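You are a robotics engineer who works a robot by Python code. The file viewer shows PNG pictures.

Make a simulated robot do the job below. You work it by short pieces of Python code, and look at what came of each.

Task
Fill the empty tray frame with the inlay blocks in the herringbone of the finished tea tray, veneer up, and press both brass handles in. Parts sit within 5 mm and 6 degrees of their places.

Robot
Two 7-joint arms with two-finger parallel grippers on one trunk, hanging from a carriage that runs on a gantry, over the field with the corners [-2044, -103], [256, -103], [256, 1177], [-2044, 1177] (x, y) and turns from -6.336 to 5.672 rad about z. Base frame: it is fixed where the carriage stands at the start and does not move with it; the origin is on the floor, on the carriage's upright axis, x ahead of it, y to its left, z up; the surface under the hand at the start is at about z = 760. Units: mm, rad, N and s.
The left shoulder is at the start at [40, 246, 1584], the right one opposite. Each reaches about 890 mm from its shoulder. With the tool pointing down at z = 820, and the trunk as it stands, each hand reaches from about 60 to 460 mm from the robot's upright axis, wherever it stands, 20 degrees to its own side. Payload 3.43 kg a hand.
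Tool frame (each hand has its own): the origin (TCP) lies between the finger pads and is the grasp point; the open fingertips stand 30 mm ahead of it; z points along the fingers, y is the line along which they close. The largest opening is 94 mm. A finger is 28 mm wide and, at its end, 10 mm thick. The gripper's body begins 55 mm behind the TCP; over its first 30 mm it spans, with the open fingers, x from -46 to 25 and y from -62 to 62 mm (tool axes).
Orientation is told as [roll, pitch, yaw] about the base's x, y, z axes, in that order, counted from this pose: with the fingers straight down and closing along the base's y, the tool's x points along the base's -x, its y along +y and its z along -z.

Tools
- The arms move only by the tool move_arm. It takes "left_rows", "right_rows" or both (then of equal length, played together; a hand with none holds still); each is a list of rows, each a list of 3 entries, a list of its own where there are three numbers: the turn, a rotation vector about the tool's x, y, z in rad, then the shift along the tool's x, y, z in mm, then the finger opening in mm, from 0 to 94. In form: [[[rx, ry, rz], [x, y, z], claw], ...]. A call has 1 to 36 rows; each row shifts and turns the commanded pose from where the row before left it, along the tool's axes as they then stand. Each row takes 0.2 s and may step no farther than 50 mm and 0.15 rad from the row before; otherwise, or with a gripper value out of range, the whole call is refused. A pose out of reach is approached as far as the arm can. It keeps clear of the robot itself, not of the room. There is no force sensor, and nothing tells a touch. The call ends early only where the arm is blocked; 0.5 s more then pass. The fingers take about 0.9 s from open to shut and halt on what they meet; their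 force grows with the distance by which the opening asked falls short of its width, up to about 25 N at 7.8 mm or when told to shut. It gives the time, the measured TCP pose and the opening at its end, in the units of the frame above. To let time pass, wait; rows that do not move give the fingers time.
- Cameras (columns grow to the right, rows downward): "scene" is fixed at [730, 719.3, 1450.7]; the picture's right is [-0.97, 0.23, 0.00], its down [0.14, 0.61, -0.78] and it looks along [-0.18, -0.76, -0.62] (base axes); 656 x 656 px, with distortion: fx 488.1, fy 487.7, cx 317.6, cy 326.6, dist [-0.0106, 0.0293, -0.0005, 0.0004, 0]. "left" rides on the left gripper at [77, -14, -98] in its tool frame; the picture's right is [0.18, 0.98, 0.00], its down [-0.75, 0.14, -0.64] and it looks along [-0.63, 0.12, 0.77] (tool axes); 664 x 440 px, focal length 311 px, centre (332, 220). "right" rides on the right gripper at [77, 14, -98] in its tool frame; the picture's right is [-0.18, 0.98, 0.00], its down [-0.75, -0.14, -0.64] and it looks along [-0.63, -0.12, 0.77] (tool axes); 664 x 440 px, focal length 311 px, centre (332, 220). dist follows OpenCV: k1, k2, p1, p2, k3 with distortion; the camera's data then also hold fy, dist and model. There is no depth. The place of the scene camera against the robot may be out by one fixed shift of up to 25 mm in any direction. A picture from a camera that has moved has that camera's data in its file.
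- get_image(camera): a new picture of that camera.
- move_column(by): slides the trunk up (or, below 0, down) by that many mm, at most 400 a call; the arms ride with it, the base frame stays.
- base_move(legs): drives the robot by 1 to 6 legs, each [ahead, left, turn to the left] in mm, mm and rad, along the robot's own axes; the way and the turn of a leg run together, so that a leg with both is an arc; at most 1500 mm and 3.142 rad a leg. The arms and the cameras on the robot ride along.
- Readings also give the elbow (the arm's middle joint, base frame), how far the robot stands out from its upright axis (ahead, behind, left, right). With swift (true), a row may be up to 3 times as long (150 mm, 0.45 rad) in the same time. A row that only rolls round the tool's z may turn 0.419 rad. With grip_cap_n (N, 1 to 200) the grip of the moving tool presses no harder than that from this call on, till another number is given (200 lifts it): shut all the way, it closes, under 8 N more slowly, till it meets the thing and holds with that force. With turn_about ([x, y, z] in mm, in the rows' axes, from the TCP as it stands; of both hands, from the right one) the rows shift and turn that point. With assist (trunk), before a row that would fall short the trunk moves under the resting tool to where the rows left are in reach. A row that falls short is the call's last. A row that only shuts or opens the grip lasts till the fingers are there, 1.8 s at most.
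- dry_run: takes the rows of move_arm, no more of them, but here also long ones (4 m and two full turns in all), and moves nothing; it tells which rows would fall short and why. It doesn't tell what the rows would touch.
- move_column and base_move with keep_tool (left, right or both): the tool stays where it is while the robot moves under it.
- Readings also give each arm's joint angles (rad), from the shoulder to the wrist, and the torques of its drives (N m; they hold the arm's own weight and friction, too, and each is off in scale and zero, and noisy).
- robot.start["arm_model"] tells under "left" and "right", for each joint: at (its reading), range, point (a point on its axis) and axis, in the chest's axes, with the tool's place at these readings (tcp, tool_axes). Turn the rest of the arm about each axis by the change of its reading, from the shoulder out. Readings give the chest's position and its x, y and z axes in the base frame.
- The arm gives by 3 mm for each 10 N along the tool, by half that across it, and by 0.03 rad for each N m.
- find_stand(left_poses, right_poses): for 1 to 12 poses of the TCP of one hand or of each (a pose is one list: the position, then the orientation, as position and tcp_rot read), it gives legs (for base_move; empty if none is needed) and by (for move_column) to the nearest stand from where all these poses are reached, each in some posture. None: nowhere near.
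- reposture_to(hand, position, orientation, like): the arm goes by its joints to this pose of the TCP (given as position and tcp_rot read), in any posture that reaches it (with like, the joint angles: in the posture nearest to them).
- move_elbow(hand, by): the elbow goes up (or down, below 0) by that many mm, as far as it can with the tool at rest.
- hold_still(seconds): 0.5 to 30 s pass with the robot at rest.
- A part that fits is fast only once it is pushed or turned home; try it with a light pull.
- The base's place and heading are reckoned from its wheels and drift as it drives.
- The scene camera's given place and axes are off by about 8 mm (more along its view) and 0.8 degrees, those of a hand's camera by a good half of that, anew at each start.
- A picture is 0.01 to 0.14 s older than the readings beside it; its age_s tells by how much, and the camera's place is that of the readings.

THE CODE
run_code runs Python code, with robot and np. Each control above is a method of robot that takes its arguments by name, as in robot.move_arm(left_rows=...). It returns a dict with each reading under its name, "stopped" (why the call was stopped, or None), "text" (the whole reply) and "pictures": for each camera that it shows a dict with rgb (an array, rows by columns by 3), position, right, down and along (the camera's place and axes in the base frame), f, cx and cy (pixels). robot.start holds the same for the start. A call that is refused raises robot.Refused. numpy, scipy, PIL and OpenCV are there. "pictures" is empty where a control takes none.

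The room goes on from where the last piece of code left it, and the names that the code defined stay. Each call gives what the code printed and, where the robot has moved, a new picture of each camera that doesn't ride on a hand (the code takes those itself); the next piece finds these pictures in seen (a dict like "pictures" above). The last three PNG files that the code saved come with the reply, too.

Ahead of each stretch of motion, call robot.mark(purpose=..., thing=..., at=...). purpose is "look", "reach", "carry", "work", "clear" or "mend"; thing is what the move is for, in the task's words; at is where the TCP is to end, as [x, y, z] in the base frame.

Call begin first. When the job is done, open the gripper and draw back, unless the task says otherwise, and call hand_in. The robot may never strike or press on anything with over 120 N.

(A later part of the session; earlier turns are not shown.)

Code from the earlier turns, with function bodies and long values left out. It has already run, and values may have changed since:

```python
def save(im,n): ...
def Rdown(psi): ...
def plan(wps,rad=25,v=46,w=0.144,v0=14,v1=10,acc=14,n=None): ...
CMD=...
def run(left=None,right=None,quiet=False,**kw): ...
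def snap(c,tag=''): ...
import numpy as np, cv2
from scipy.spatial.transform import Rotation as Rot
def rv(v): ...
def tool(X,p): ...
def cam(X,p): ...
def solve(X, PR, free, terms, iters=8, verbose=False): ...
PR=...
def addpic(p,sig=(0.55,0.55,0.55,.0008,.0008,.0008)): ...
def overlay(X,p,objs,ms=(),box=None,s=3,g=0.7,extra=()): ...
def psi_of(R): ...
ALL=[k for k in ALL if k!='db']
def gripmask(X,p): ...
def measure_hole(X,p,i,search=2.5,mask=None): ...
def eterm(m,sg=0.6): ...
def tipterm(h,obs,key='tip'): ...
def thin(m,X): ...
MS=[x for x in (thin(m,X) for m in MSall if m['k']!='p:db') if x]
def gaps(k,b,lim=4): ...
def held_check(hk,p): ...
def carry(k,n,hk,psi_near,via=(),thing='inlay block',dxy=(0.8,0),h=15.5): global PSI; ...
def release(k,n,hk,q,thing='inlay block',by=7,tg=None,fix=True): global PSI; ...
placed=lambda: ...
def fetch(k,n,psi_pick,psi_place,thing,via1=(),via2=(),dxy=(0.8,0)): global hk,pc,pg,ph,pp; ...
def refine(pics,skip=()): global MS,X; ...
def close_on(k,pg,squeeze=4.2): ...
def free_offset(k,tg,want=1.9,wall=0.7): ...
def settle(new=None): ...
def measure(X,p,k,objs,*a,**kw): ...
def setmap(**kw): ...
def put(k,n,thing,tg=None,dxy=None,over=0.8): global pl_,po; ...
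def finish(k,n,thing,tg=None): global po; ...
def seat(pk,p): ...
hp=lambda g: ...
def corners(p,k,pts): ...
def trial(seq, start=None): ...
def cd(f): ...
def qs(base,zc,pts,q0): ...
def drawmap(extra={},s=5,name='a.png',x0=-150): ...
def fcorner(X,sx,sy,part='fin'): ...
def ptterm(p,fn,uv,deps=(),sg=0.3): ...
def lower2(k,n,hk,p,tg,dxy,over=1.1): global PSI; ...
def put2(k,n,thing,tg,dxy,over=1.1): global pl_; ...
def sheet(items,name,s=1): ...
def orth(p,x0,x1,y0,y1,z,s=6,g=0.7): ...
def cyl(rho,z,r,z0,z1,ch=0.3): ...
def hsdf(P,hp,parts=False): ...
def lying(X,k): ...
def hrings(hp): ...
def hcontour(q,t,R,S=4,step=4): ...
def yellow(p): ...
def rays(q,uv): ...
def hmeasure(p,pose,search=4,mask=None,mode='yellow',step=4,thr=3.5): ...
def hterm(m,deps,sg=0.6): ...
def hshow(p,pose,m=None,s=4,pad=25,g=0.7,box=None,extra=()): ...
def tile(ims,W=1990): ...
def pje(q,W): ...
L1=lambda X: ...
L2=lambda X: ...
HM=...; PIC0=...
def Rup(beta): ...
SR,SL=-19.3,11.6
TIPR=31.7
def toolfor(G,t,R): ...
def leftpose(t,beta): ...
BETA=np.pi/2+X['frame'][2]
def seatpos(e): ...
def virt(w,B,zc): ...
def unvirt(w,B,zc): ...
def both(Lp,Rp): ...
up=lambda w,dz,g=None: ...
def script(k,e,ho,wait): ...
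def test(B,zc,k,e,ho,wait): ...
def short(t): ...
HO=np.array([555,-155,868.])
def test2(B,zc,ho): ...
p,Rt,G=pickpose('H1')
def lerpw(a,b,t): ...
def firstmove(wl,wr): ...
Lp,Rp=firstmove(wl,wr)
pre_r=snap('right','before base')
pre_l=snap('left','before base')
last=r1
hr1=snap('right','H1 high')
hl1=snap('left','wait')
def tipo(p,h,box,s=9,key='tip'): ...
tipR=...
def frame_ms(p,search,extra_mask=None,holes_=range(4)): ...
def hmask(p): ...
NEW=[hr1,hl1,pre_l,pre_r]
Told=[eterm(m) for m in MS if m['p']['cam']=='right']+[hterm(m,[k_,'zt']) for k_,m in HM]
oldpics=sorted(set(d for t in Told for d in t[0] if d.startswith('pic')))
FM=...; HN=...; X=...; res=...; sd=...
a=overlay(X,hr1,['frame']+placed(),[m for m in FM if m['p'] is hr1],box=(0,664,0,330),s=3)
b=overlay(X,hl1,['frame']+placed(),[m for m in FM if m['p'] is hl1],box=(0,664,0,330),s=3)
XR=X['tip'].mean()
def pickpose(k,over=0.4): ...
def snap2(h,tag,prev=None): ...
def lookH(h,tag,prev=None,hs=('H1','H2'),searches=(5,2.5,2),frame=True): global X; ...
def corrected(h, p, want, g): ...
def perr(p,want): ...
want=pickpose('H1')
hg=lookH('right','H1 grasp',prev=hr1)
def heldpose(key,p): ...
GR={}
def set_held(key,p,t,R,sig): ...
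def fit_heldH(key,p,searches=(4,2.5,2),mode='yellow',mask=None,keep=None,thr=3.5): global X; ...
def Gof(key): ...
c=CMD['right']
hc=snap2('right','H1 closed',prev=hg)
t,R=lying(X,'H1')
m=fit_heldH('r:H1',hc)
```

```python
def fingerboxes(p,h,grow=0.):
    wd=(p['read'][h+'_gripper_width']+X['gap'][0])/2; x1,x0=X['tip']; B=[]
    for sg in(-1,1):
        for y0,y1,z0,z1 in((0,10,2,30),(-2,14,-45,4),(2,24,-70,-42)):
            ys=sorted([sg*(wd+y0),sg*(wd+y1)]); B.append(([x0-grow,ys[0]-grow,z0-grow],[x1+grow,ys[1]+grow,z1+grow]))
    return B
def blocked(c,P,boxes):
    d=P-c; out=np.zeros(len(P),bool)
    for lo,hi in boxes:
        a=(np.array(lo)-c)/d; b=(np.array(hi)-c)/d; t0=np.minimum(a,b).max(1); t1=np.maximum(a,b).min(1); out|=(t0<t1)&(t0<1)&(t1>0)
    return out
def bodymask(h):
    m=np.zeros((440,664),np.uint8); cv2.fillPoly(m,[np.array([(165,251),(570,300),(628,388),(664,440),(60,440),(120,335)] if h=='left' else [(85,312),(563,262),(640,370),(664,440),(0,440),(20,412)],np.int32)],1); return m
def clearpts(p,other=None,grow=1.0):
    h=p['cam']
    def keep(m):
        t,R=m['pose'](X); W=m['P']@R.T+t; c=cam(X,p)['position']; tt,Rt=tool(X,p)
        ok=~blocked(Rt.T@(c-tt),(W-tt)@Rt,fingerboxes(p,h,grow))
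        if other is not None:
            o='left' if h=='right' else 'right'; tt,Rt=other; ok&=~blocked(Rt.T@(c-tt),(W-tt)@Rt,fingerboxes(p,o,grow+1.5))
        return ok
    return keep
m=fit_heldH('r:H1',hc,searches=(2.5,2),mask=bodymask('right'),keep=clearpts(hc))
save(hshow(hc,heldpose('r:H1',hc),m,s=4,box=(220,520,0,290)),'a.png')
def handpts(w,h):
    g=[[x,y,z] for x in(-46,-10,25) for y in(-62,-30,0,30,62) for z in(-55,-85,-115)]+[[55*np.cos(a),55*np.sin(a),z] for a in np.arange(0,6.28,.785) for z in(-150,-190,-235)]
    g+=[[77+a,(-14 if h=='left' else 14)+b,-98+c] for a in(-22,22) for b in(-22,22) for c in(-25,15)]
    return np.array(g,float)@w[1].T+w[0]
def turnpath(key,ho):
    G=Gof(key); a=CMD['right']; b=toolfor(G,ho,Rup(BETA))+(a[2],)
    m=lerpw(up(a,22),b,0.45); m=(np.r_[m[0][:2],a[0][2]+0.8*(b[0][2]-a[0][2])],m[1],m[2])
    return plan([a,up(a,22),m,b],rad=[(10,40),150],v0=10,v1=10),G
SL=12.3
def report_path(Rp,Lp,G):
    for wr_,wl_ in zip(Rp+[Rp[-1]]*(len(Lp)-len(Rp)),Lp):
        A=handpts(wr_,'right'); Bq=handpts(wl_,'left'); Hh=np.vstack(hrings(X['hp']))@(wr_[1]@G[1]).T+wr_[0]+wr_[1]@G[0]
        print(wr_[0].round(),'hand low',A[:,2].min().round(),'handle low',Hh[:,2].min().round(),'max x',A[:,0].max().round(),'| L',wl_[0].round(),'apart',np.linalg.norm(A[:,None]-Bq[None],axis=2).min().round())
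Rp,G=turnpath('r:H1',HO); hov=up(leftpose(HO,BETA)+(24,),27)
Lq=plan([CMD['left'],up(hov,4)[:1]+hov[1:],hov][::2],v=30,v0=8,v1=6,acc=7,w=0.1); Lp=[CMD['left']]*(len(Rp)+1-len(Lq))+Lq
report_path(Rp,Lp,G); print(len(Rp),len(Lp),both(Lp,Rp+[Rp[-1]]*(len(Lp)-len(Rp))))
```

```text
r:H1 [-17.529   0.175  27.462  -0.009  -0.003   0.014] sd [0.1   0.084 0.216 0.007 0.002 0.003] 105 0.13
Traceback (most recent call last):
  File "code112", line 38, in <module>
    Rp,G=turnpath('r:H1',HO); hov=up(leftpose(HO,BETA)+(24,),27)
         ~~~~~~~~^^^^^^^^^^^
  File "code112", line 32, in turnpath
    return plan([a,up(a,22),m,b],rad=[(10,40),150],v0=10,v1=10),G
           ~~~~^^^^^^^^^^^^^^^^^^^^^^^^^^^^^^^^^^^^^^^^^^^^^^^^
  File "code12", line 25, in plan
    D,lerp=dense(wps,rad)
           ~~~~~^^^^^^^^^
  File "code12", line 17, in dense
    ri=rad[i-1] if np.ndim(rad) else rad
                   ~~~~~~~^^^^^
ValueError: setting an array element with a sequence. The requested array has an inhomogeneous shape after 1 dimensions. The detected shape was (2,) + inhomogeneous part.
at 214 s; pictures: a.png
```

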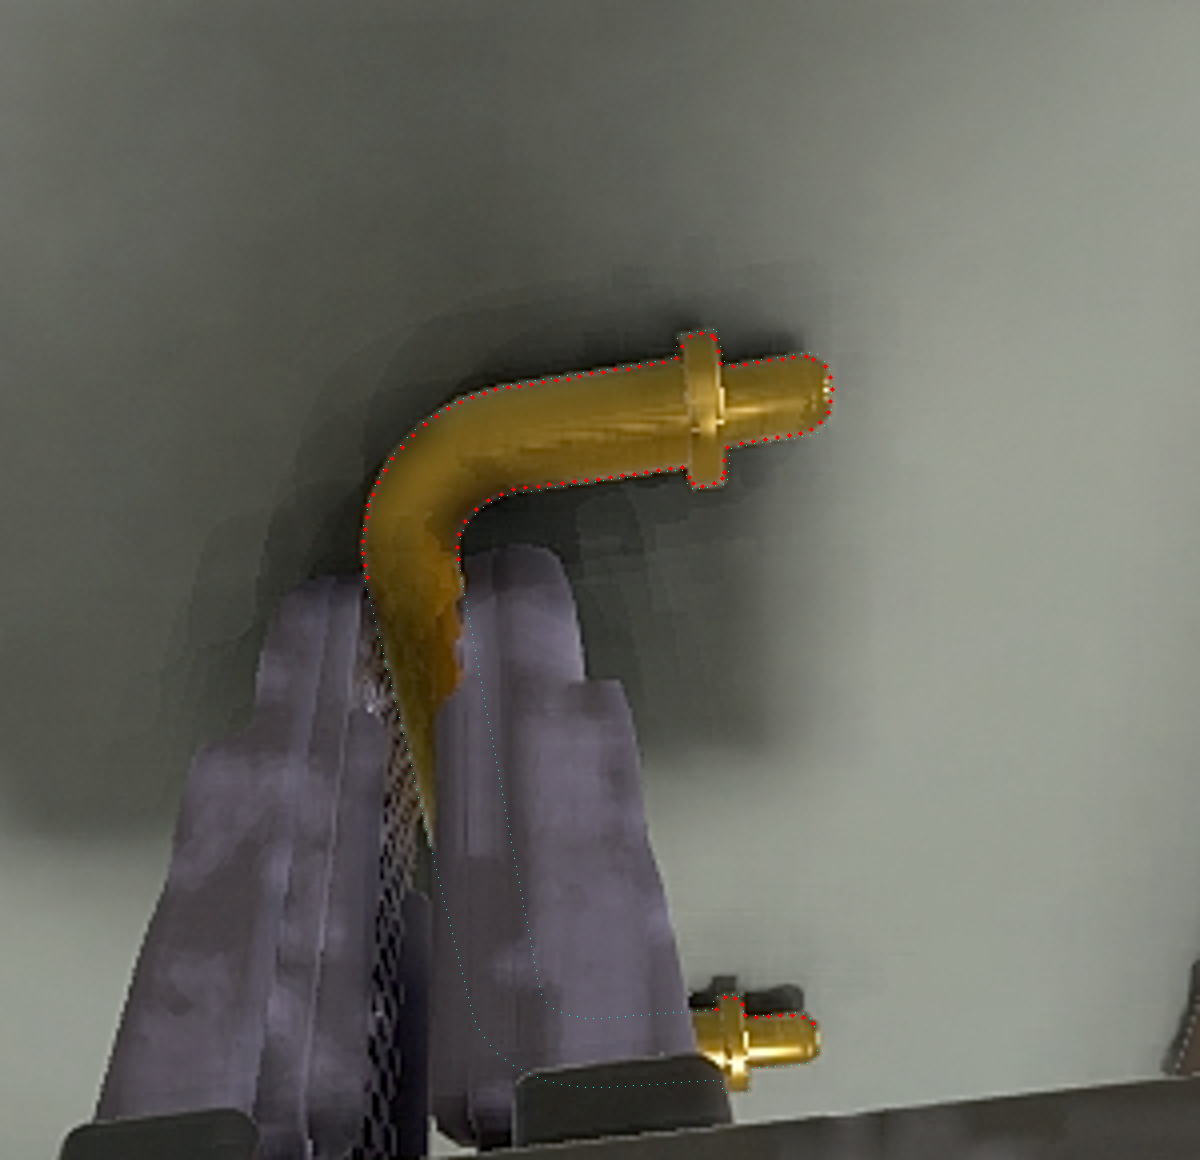

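```python
def turnpath(key,ho):
    G=Gof(key); a=CMD['right']; b=toolfor(G,ho,Rup(BETA))+(a[2],)
    m=lerpw(up(a,22),b,0.45); m=(np.r_[m[0][:2],a[0][2]+0.8*(b[0][2]-a[0][2])],m[1],m[2])
    return plan([a,up(a,22),m,b],rad=[(10,40),(150,150)],v0=10,v1=10),G
Rp,G=turnpath('r:H1',HO); hov=up(leftpose(HO,BETA)+(24,),27)
Lq=plan([CMD['left'],hov],v=30,v0=8,v1=6,acc=7,w=0.1); Lp=[CMD['left']]*(len(Rp)+1-len(Lq))+Lq
report_path(Rp,Lp,G); print(len(Rp),len(Lp),both(Lp,Rp+[Rp[-1]]*(len(Lp)-len(Rp))))
```

```text
[ 523. -211.  803.] hand low 858.0 handle low 770.0 max x 578.0 | L [650.  -1. 905.] apart 110.0
[ 523. -210.  817.] hand low 868.0 handle low 783.0 max x 572.0 | L [650.  -1. 905.] apart 102.0
[ 524. -207.  822.] hand low 867.0 handle low 784.0 max x 570.0 | L [650.  -1. 905.] apart 94.0
[ 524. -205.  828.] hand low 864.0 handle low 786.0 max x 568.0 | L [650.  -1. 905.] apart 92.0
[ 524. -202.  833.] hand low 860.0 handle low 787.0 max x 564.0 | L [650.  -1. 905.] apart 96.0
[ 525. -200.  839.] hand low 855.0 handle low 790.0 max x 560.0 | L [650.  -1. 905.] apart 105.0
[ 525. -197.  843.] hand low 849.0 handle low 791.0 max x 554.0 | L [650.  -1. 905.] apart 117.0
[ 525. -195.  847.] hand low 843.0 handle low 793.0 max x 547.0 | L [650.  -1. 905.] apart 124.0
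[ 526. -192.  851.] hand low 837.0 handle low 795.0 max x 539.0 | L [650.  -1. 905.] apart 130.0
[ 526. -190.  854.] hand low 830.0 handle low 798.0 max x 530.0 | L [646.  -7. 905.] apart 126.0
[ 526. -187.  856.] hand low 824.0 handle low 800.0 max x 521.0 | L [639. -18. 906.] apart 113.0
[ 526. -185.  858.] hand low 817.0 handle low 803.0 max x 511.0 | L [628. -33. 908.] apart 94.0
[ 527. -182.  860.] hand low 812.0 handle low 807.0 max x 501.0 | L [615. -54. 910.] apart 72.0
[ 527. -180.  862.] hand low 807.0 handle low 812.0 max x 492.0 | L [600. -75. 911.] apart 57.0
[ 527. -177.  864.] hand low 804.0 handle low 817.0 max x 482.0 | L [586. -97. 913.] apart 54.0
[ 528. -175.  865.] hand low 802.0 handle low 822.0 max x 475.0 | L [ 573. -116.  915.] apart 54.0
[ 528. -174.  866.] hand low 799.0 handle low 825.0 max x 475.0 | L [ 564. -130.  916.] apart 56.0
[ 528. -173.  867.] hand low 798.0 handle low 827.0 max x 477.0 | L [ 558. -139.  917.] apart 55.0
[ 528. -173.  867.] hand low 798.0 handle low 827.0 max x 477.0 | L [ 555. -143.  917.] apart 53.0
18 19 every row is in reach
at 214 s; pictures: scene
```

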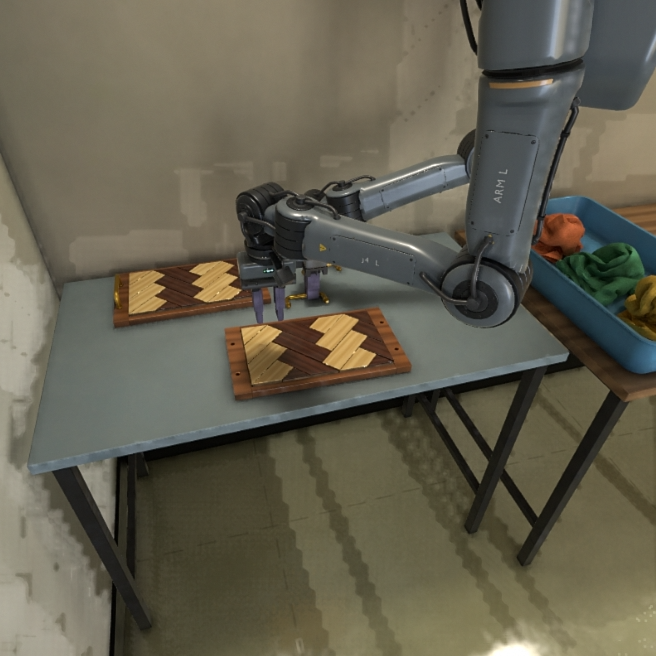

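```python
hov=(hov[0]+[0,5,2],hov[1],hov[2]); Lq=plan([CMD['left'],hov],v=30,v0=8,v1=6,acc=7,w=0.1); Lp=[CMD['left']]*(len(Rp)+1-len(Lq))+Lq
robot.mark(purpose='carry',thing='first brass handle',at=[float(v) for v in Rp[-1][0]])
run(left=Lp,right=Rp); PSI=psi_of(CMD['left'][1])
hro=snap2('right','H1 shown'); hlo=snap2('left','H1 hover')
PR['r:H1']=(X['r:H1'].copy(),np.array([.5,.3,.5,.05,.004,.02])); g0=X['r:H1'].copy()
m=fit_heldH('r:H1',hro,searches=(4,2.5,2),mask=bodymask('right'),keep=clearpts(hro,other=tool(X,hlo))); print('change',(X['r:H1']-g0).round(3))
save(np.vstack([hshow(hro,heldpose('r:H1',hro),m,s=3,box=(0,664,0,300)),hshow(hlo,heldpose('r:H1',hro),None,s=3,box=(0,664,0,300))]),'a.png')
```

```text
left t 218.0 n 19 cmd [ 554.9 -138.4  919.2] d [ 0.3 -1.3 -1.8] drot [ 0.005 -0.005 -0.004] w 24.8 q [0.023, -0.017, -0.531, 1.665, -0.091, -1.698, -0.25] chest [237.8, 78.5, 1432.9] {"left joints allow a turn about the tool's z of": [2.443, -4.363], "right joints allow a turn about the tool's z of": [5.411, -2.793]}
right t 218.0 n 19 cmd [ 527.9 -173.1  866.6] d [-2.2 -1.4 -1.2] drot [0.    0.005 0.002] w 9.1 q [0.098, 0.309, -1.265, 1.07, 0.691, 0.588, -0.958] chest [237.8, 78.5, 1432.9] {"left joints allow a turn about the tool's z of": [2.443, -4.363], "right joints allow a turn about the tool's z of": [5.411, -2.793]}
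r:H1 [-17.727   0.278  28.39    0.009  -0.005   0.008] sd [0.112 0.083 0.282 0.008 0.002 0.003] 104 0.21
change [-0.199  0.103  0.928  0.019 -0.001 -0.006]
at 218 s; pictures: scene, a.png
```

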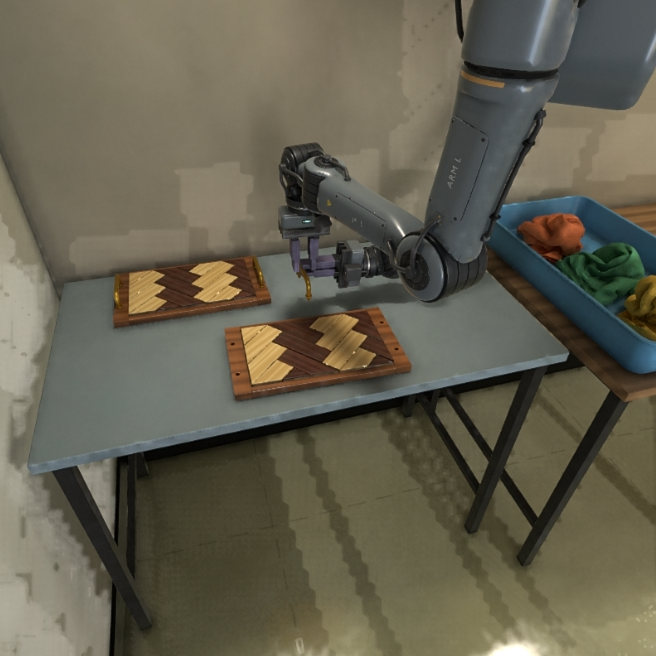

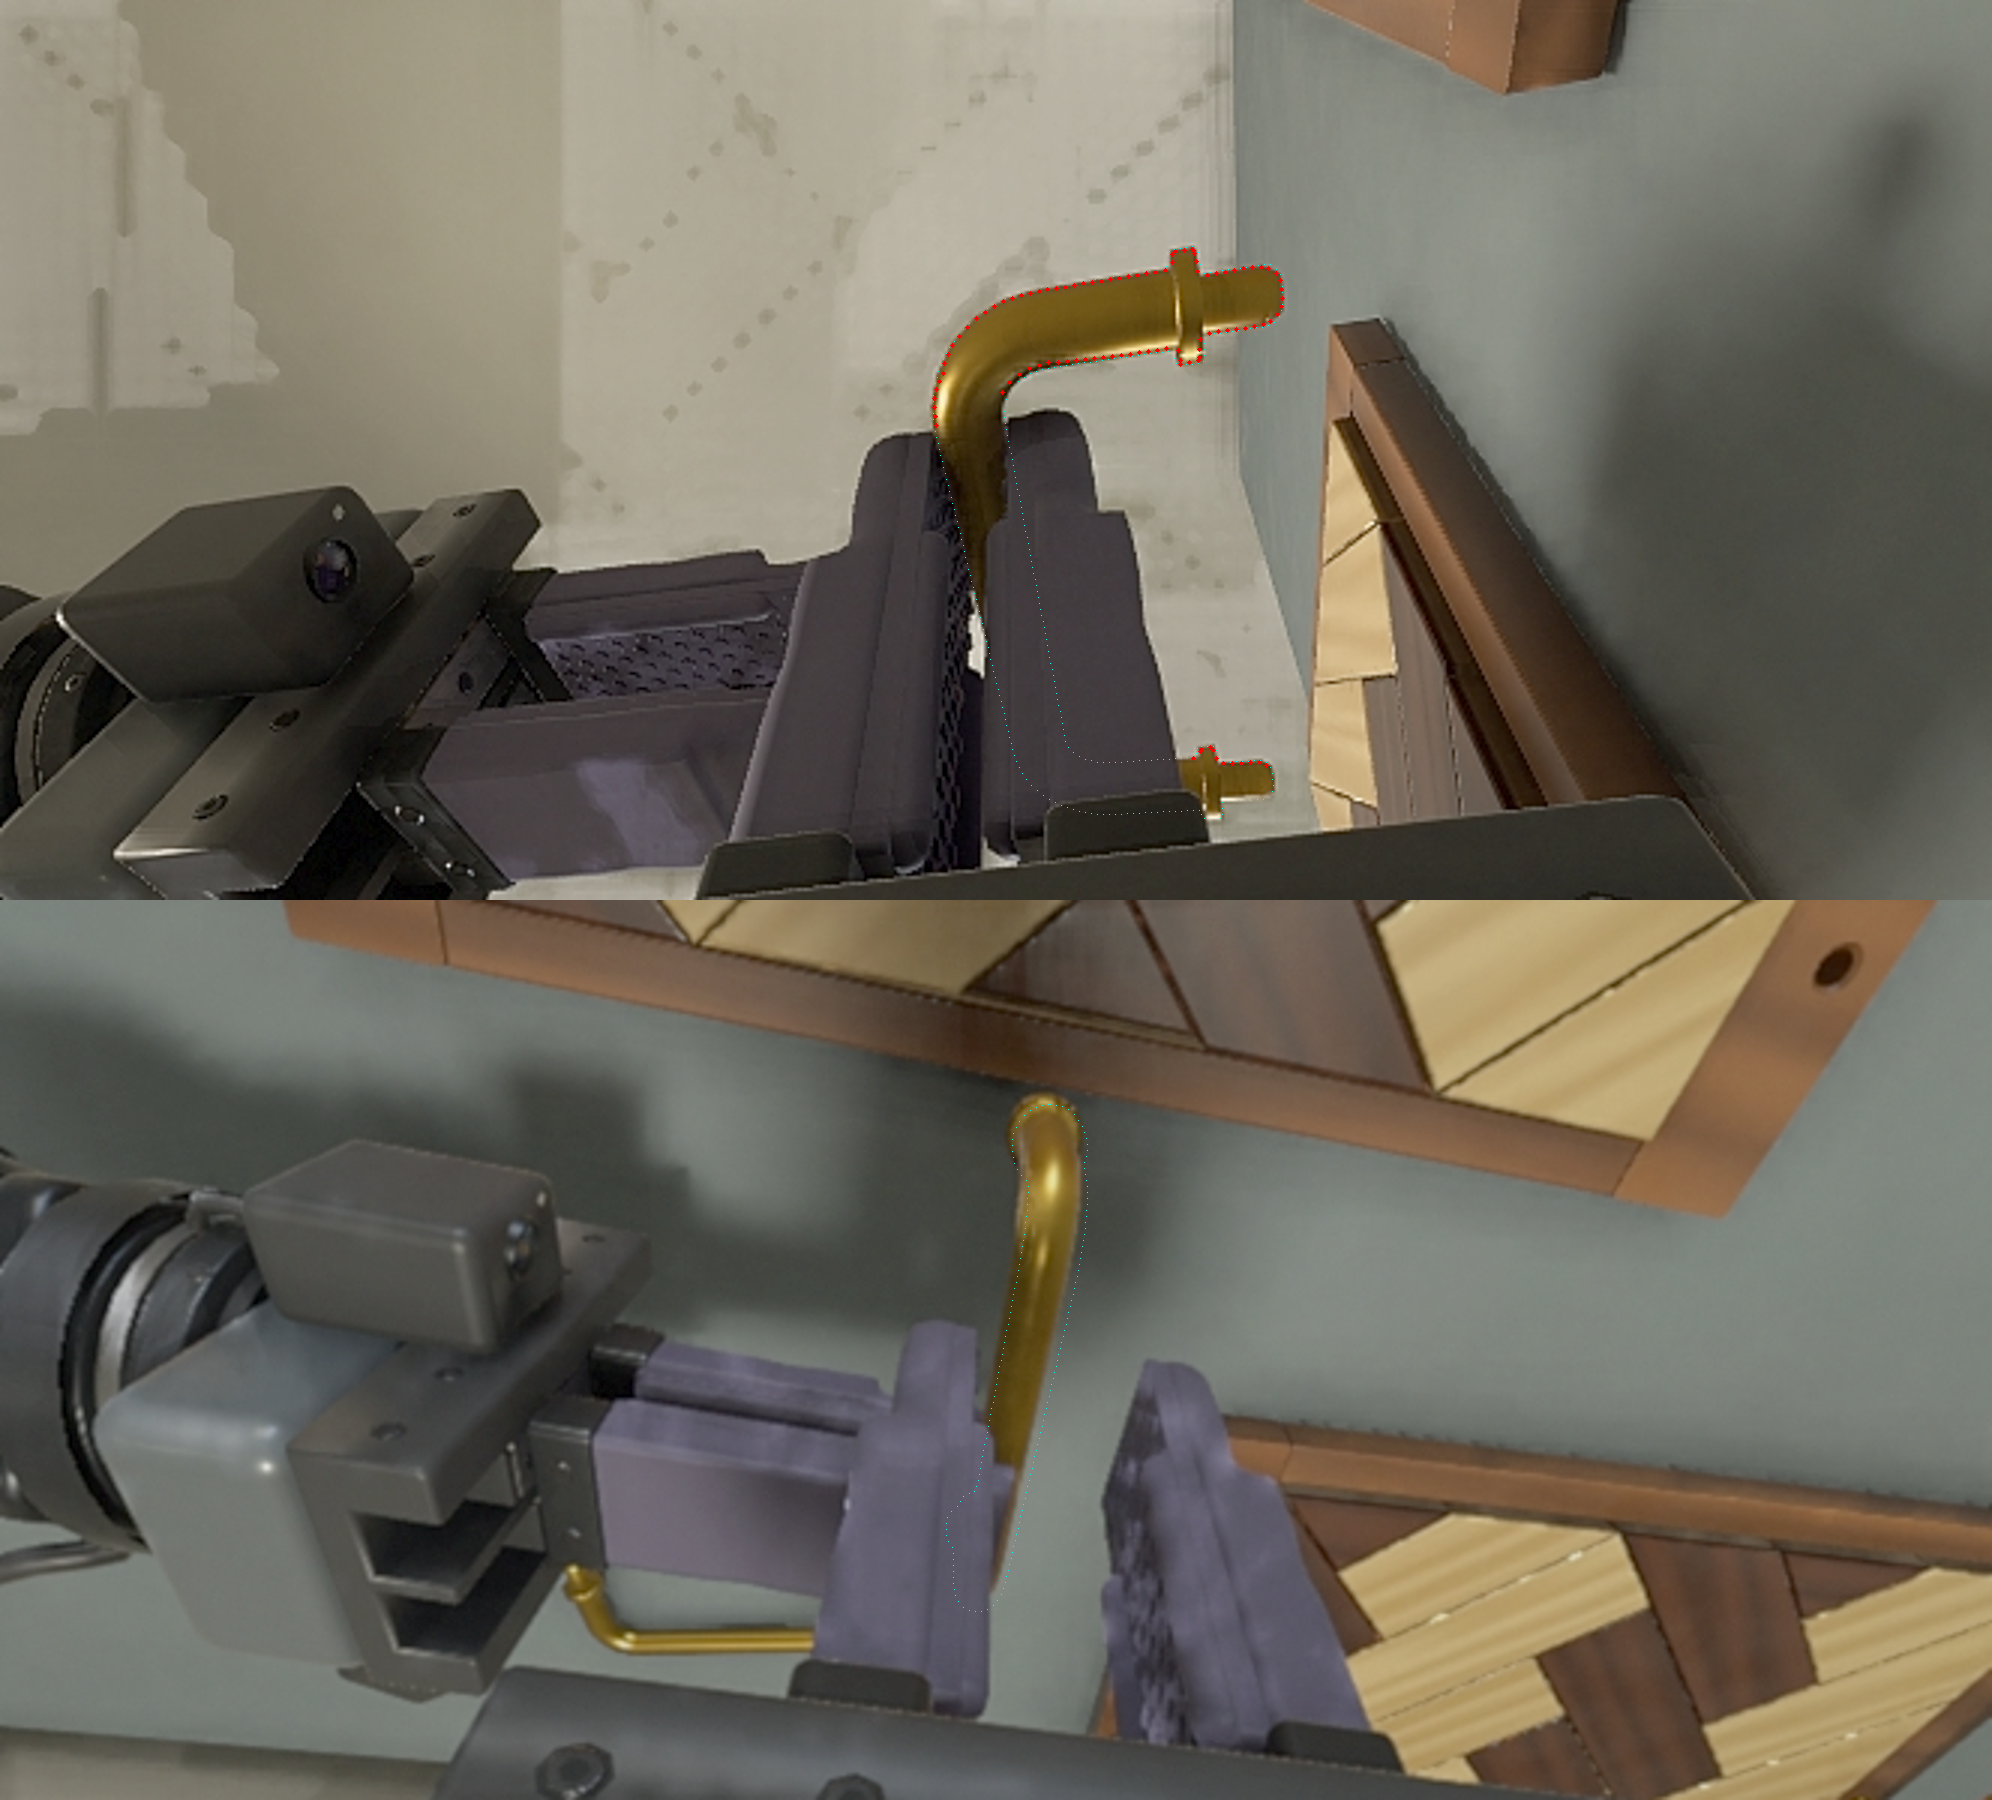

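```python
def fit_pair(key,pr,pl,searches=(5,2.5,2),holder='right'):
    global X
    own,oth=(pr,pl) if holder=='right' else (pl,pr); pose=heldpose(key,own); kd=['pic%d'%pr['idx'],'pic%d'%pl['idx']]
    for se in searches:
        ms=[]
        for p,o in((pr,pl),(pl,pr)):
            m=hmeasure(p,pose,se if p is oth else min(se,2.5),bodymask(p['cam']),step=3)
            if m: ok=clearpts(p,other=tool(X,o))(m); m.update({a:m[a][ok] for a in('uv','tt','P')})
            ms.append(m if m and len(m['uv'])>3 else None)
        FM=frame_ms(pl,se,holes_=())
        X,sd,res=solve(X,PR,[key]+kd,[hterm(m,[key,'pic%d'%own['idx']]) if m['p'] is oth else hterm(m,[key]) for m in ms if m]+[eterm(m) for m in FM],iters=3)
    print(key,X[key].round(3),'sd',sd[key].round(3),[X[k_].round(3) for k_ in kd],[(len(r_),float(np.median(np.abs(r_)).round(2))) for r_ in res]); return ms
def in_tool(p,t,R): tt,Rt=tool(X,p); return Rt.T@(t-tt),Rt.T@R
X['r:H1']=g0.copy(); PR['r:H1']=(g0.copy(),np.array([.15,.1,.25,.01,.003,.004]))
ms=fit_pair('r:H1',hro,hlo)
t,R=heldpose('r:H1',hro)(X); print('handle',t.round(2),'tilt from upright',Rot.from_matrix(R@Rup(BETA).T).as_rotvec().round(4))
def leftwant(t,R):
    beta=np.arctan2(R[1,0],R[0,0]); return leftpose(t,beta)
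want=leftwant(t,R); print(perr(hlo,want))
save(tile([hshow(hlo,heldpose('r:H1',hro),ms[1],s=6,box=(280,420,40,250)),hshow(hro,heldpose('r:H1',hro),ms[0],s=5,box=(280,450,60,290))]),'a.png')
```

```text
r:H1 [-17.592   0.233  27.88    0.     -0.004   0.009] sd [0.076 0.057 0.165 0.004 0.001 0.002] [array([-0.731,  1.673, -0.033,  0.   ,  0.   ,  0.001]), array([ 0.314, -0.097, -0.342,  0.   ,  0.   ,  0.   ])] [(104, 0.25), (79, 0.09), (41, 0.1)]
handle [ 553.03 -154.21  866.8 ] tilt from upright [-0.0005  0.0153  0.0065]
(array([ 3.02,  3.19, 27.55]), array([ 0.0064, -0.0051, -0.0103]))
at 218 s; pictures: a.png
```

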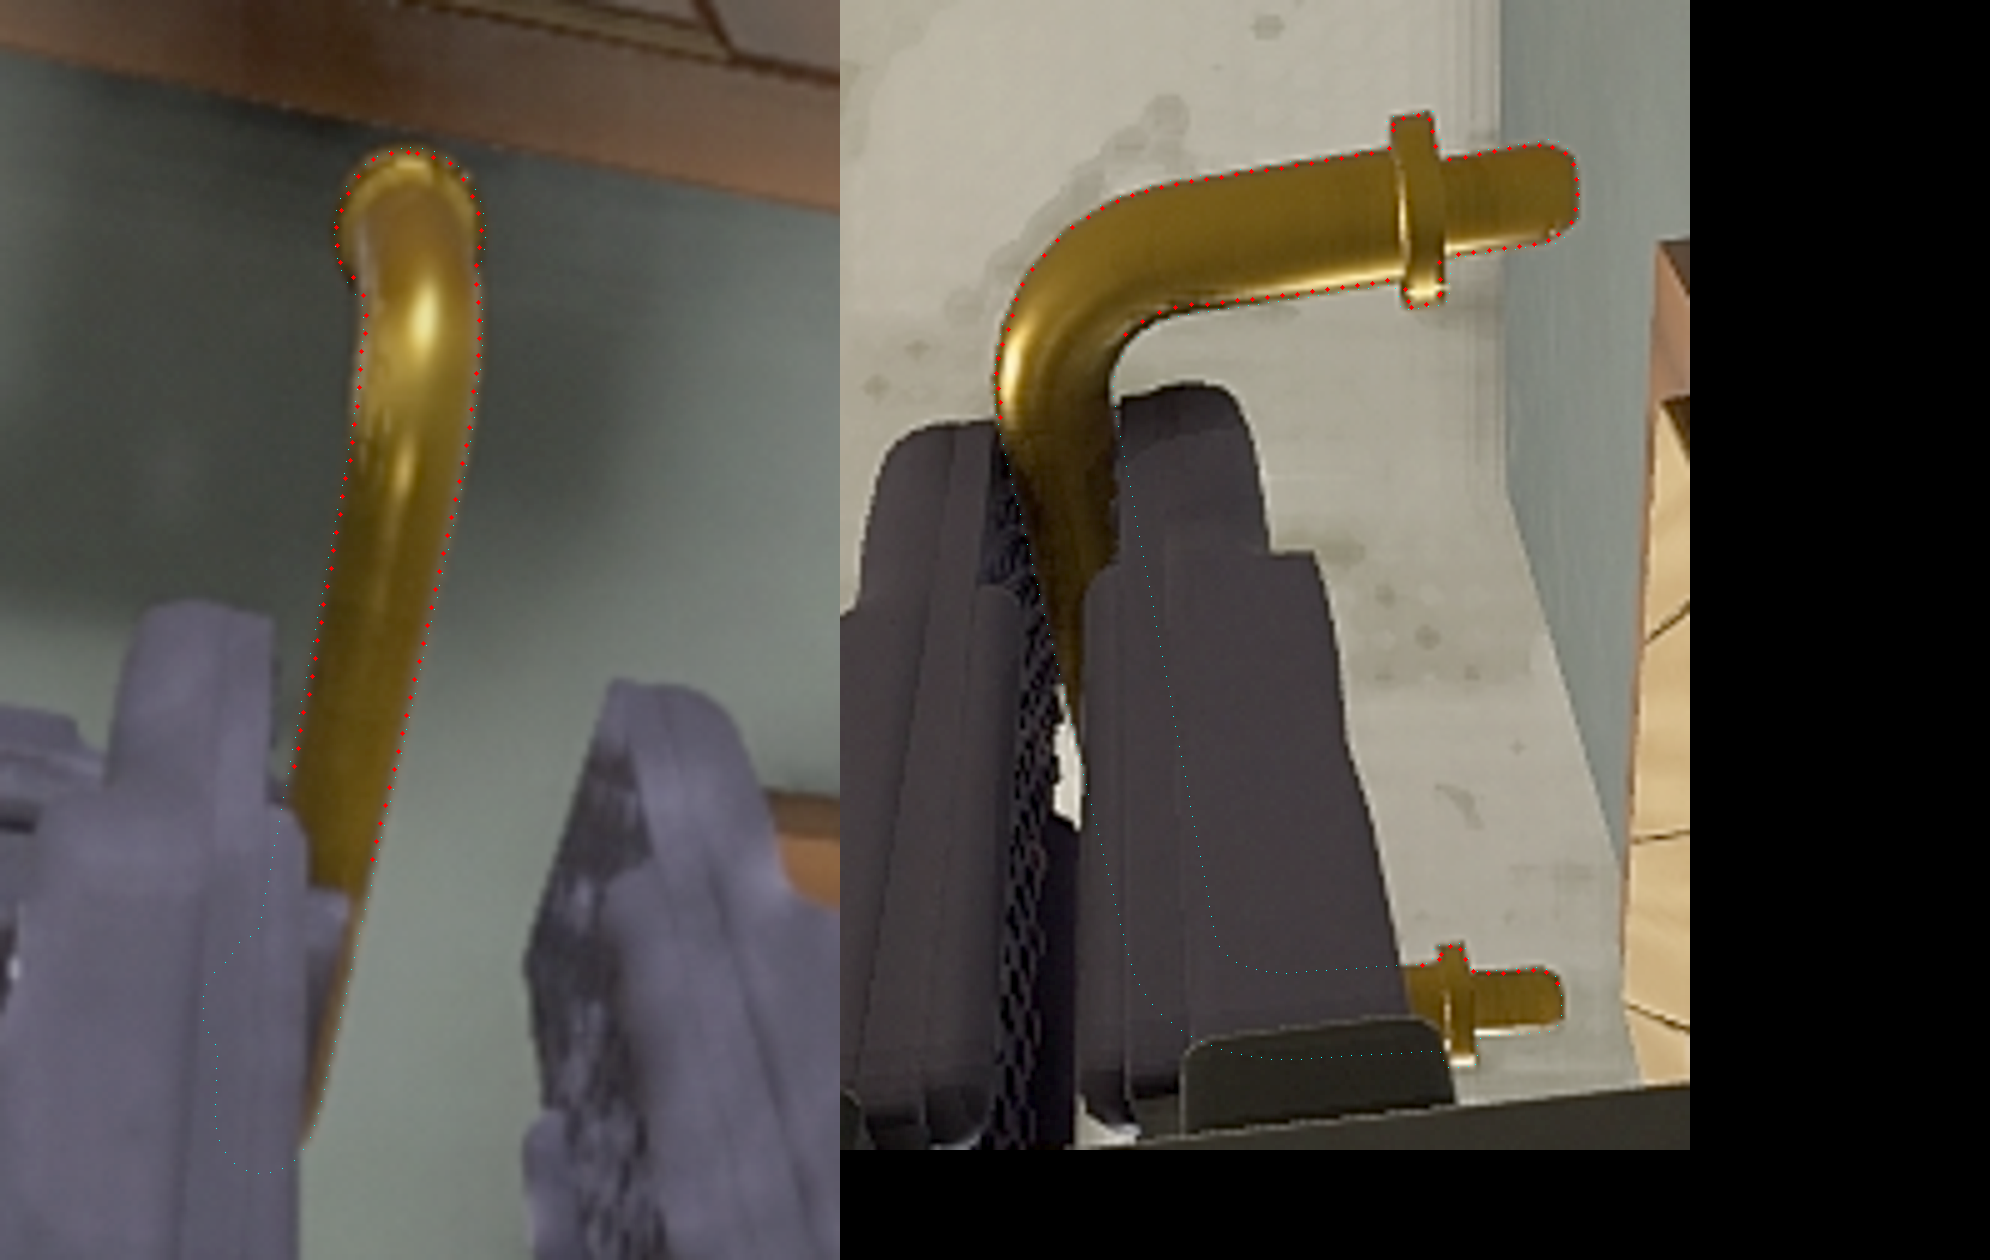

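```python
c=corrected('left',hlo,want,20)
robot.mark(purpose='reach',thing='first brass handle',at=[float(v) for v in want[0]])
run(left=plan([CMD['left'],(c[0]+[0,1.2,14],c[1],22),(c[0]+[0,0.3,0],c[1],20)],rad=6,v0=8,v1=4,acc=4))
hr2=snap2('right','H1 meet',prev=hro); X['pic%d'%hr2['idx']][:3]+=tool(X,hro)[0]-tool(X,hr2)[0]; hl2=snap2('left','H1 meet',prev=hlo)
PR['r:H1']=(X['r:H1'].copy(),np.array([.1,.08,.2,.005,.002,.003]))
ms=fit_pair('r:H1',hr2,hl2,searches=(4,2.5,2)); t,R=heldpose('r:H1',hr2)(X); want=leftwant(t,R); print(perr(hl2,want))
save(tile([hshow(hl2,heldpose('r:H1',hr2),ms[1],s=5,box=(220,420,20,280)),hshow(hr2,heldpose('r:H1',hr2),ms[0],s=4,box=(210,450,60,300))]),'a.png')
```

```text
left t 219.2 n 4 cmd [ 551.9 -141.3  891.6] d [ 1.9 -0.8 -1.1] drot [ 0.006 -0.003  0.001] w 19.7 q [0.026, -0.021, -0.534, 1.583, -0.084, -1.62, -0.237] chest [237.8, 78.5, 1432.9] {"left joints allow a turn about the tool's z of": [3.84, -4.538]}
r:H1 [-17.629   0.25   28.039   0.001  -0.003   0.01 ] sd [0.063 0.052 0.139 0.003 0.001 0.002] [array([-0.936,  1.659, -0.653, -0.   ,  0.   , -0.   ]), array([-0.757,  0.549, -0.52 ,  0.   ,  0.001,  0.   ])] [(101, 0.2), (83, 0.28), (44, 0.14)]
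(array([0.33, 0.48, 1.55]), array([0.001 , 0.0029, 0.0077]))
at 219 s; pictures: scene, a.png
```

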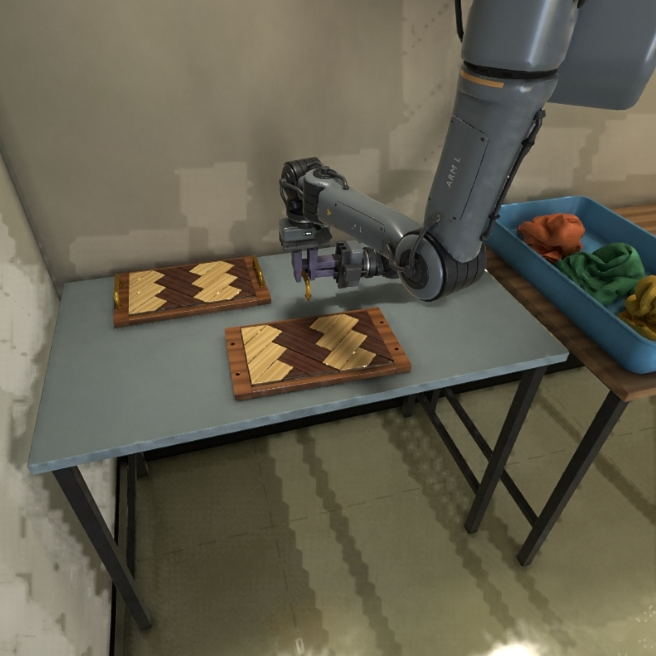

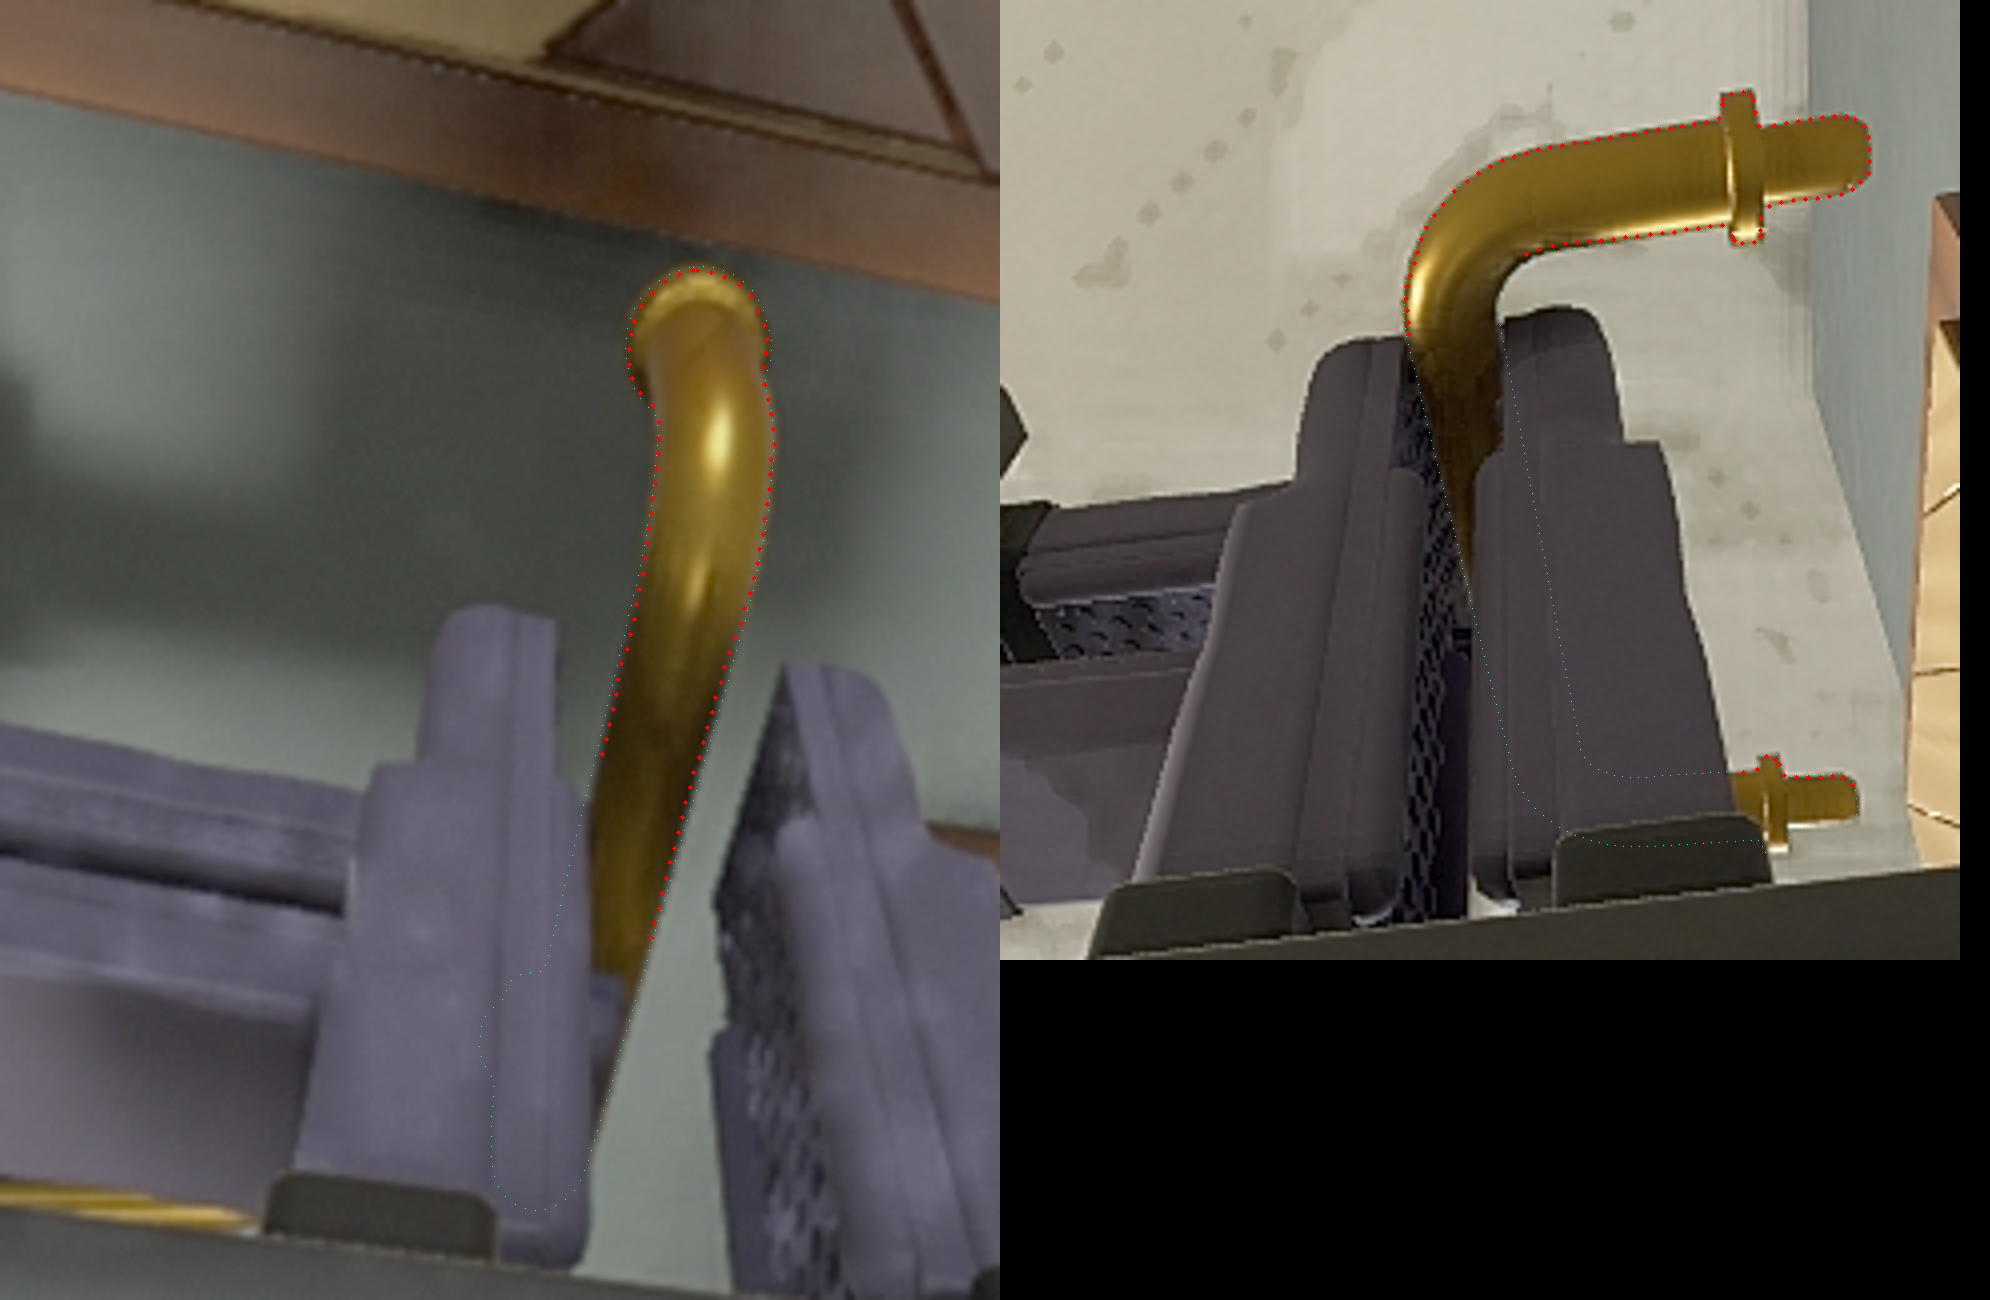

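```python
c=CMD['left']; c2=(c[0]+[0,0,-2.5],c[1],20)
run(left=[c2,(c2[0],c2[1],0.0)])
hr3=snap2('right','H1 both',prev=hr2); hl3=snap2('left','H1 both',prev=hl2); X['pic%d'%hr3['idx']][:3]+=tool(X,hr2)[0]-tool(X,hr3)[0]
assert 7.5<last['left_gripper_width']<10.5
ms=fit_pair('r:H1',hr3,hl3,searches=(3,2.5,2)); t,R=heldpose('r:H1',hr3)(X); set_held('l:H1',hl3,t,R,[.4,.3,.8,.02,.008,.008]); print(X['l:H1'].round(2),GR['l:H1'].round(3))
a=CMD['right']; back=(a[0]-a[1][:,2]*50,a[1],26)
robot.mark(purpose='clear',thing='first brass handle',at=[float(v) for v in back[0]])
run(right=[(a[0],a[1],26)]+plan([(a[0],a[1],26),back],v0=10,v1=12))
hr4=snap2('right','H1 given',prev=hr3); hl4=snap2('left','H1 given',prev=hl3)
g0=X['l:H1'].copy(); ms=fit_pair('l:H1',hr4,hl4,searches=(5,2.5,2),holder='left'); print('change',(X['l:H1']-g0).round(3))
save(tile([hshow(hl4,heldpose('l:H1',hl4),ms[1],s=4,box=(220,420,20,280)),hshow(hr4,heldpose('l:H1',hl4),ms[0],s=4,box=(180,470,20,280))]),'a.png')
```

```text
left t 220.0 n 2 cmd [ 551.9 -141.3  889.1] d [ 1.4 -0.7 -2.9] drot [ 0.006 -0.005  0.001] w 8.5 q [0.026, -0.019, -0.538, 1.576, -0.082, -1.611, -0.234] chest [237.8, 78.5, 1432.9] {"left joints allow a turn about the tool's z of": [3.84, -4.538]}
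r:H1 [-17.642   0.266  27.949   0.001  -0.005   0.008] sd [0.064 0.052 0.137 0.003 0.001 0.002] [array([-0.303,  1.145, -0.07 ,  0.   , -0.   ,  0.   ]), array([ 0.003, -0.335, -0.195,  0.   ,  0.   ,  0.001])] [(101, 0.23), (59, 0.17), (44, 0.12)]
[-11.85  -0.56  19.28   0.     0.     0.  ] [[ 1.    -0.007 -0.001]
 [ 0.007  1.    -0.014]
 [ 0.001  0.014  1.   ]]
right t 221.9 n 5 cmd [ 478.  -174.1  863.8] d [-1.6 -0.2 -1. ] drot [0.    0.007 0.002] w 25.9 q [0.024, 0.396, -1.271, 1.15, 0.735, 0.618, -0.958] chest [237.9, 78.5, 1432.9] {"right joints allow a turn about the tool's z of": [5.411, -2.618]}
l:H1 [-11.884  -0.504  19.371   0.     -0.001  -0.   ] sd [0.158 0.166 0.456 0.004 0.003 0.004] [array([-0.12 ,  1.905, -0.168, -0.   ,  0.   ,  0.   ]), array([ 0.022, -0.304, -0.085,  0.   ,  0.   ,  0.   ])] [(110, 0.19), (58, 0.16), (44, 0.13)]
change [-0.032  0.059  0.096  0.    -0.001 -0.   ]
at 222 s; pictures: scene, a.png
```

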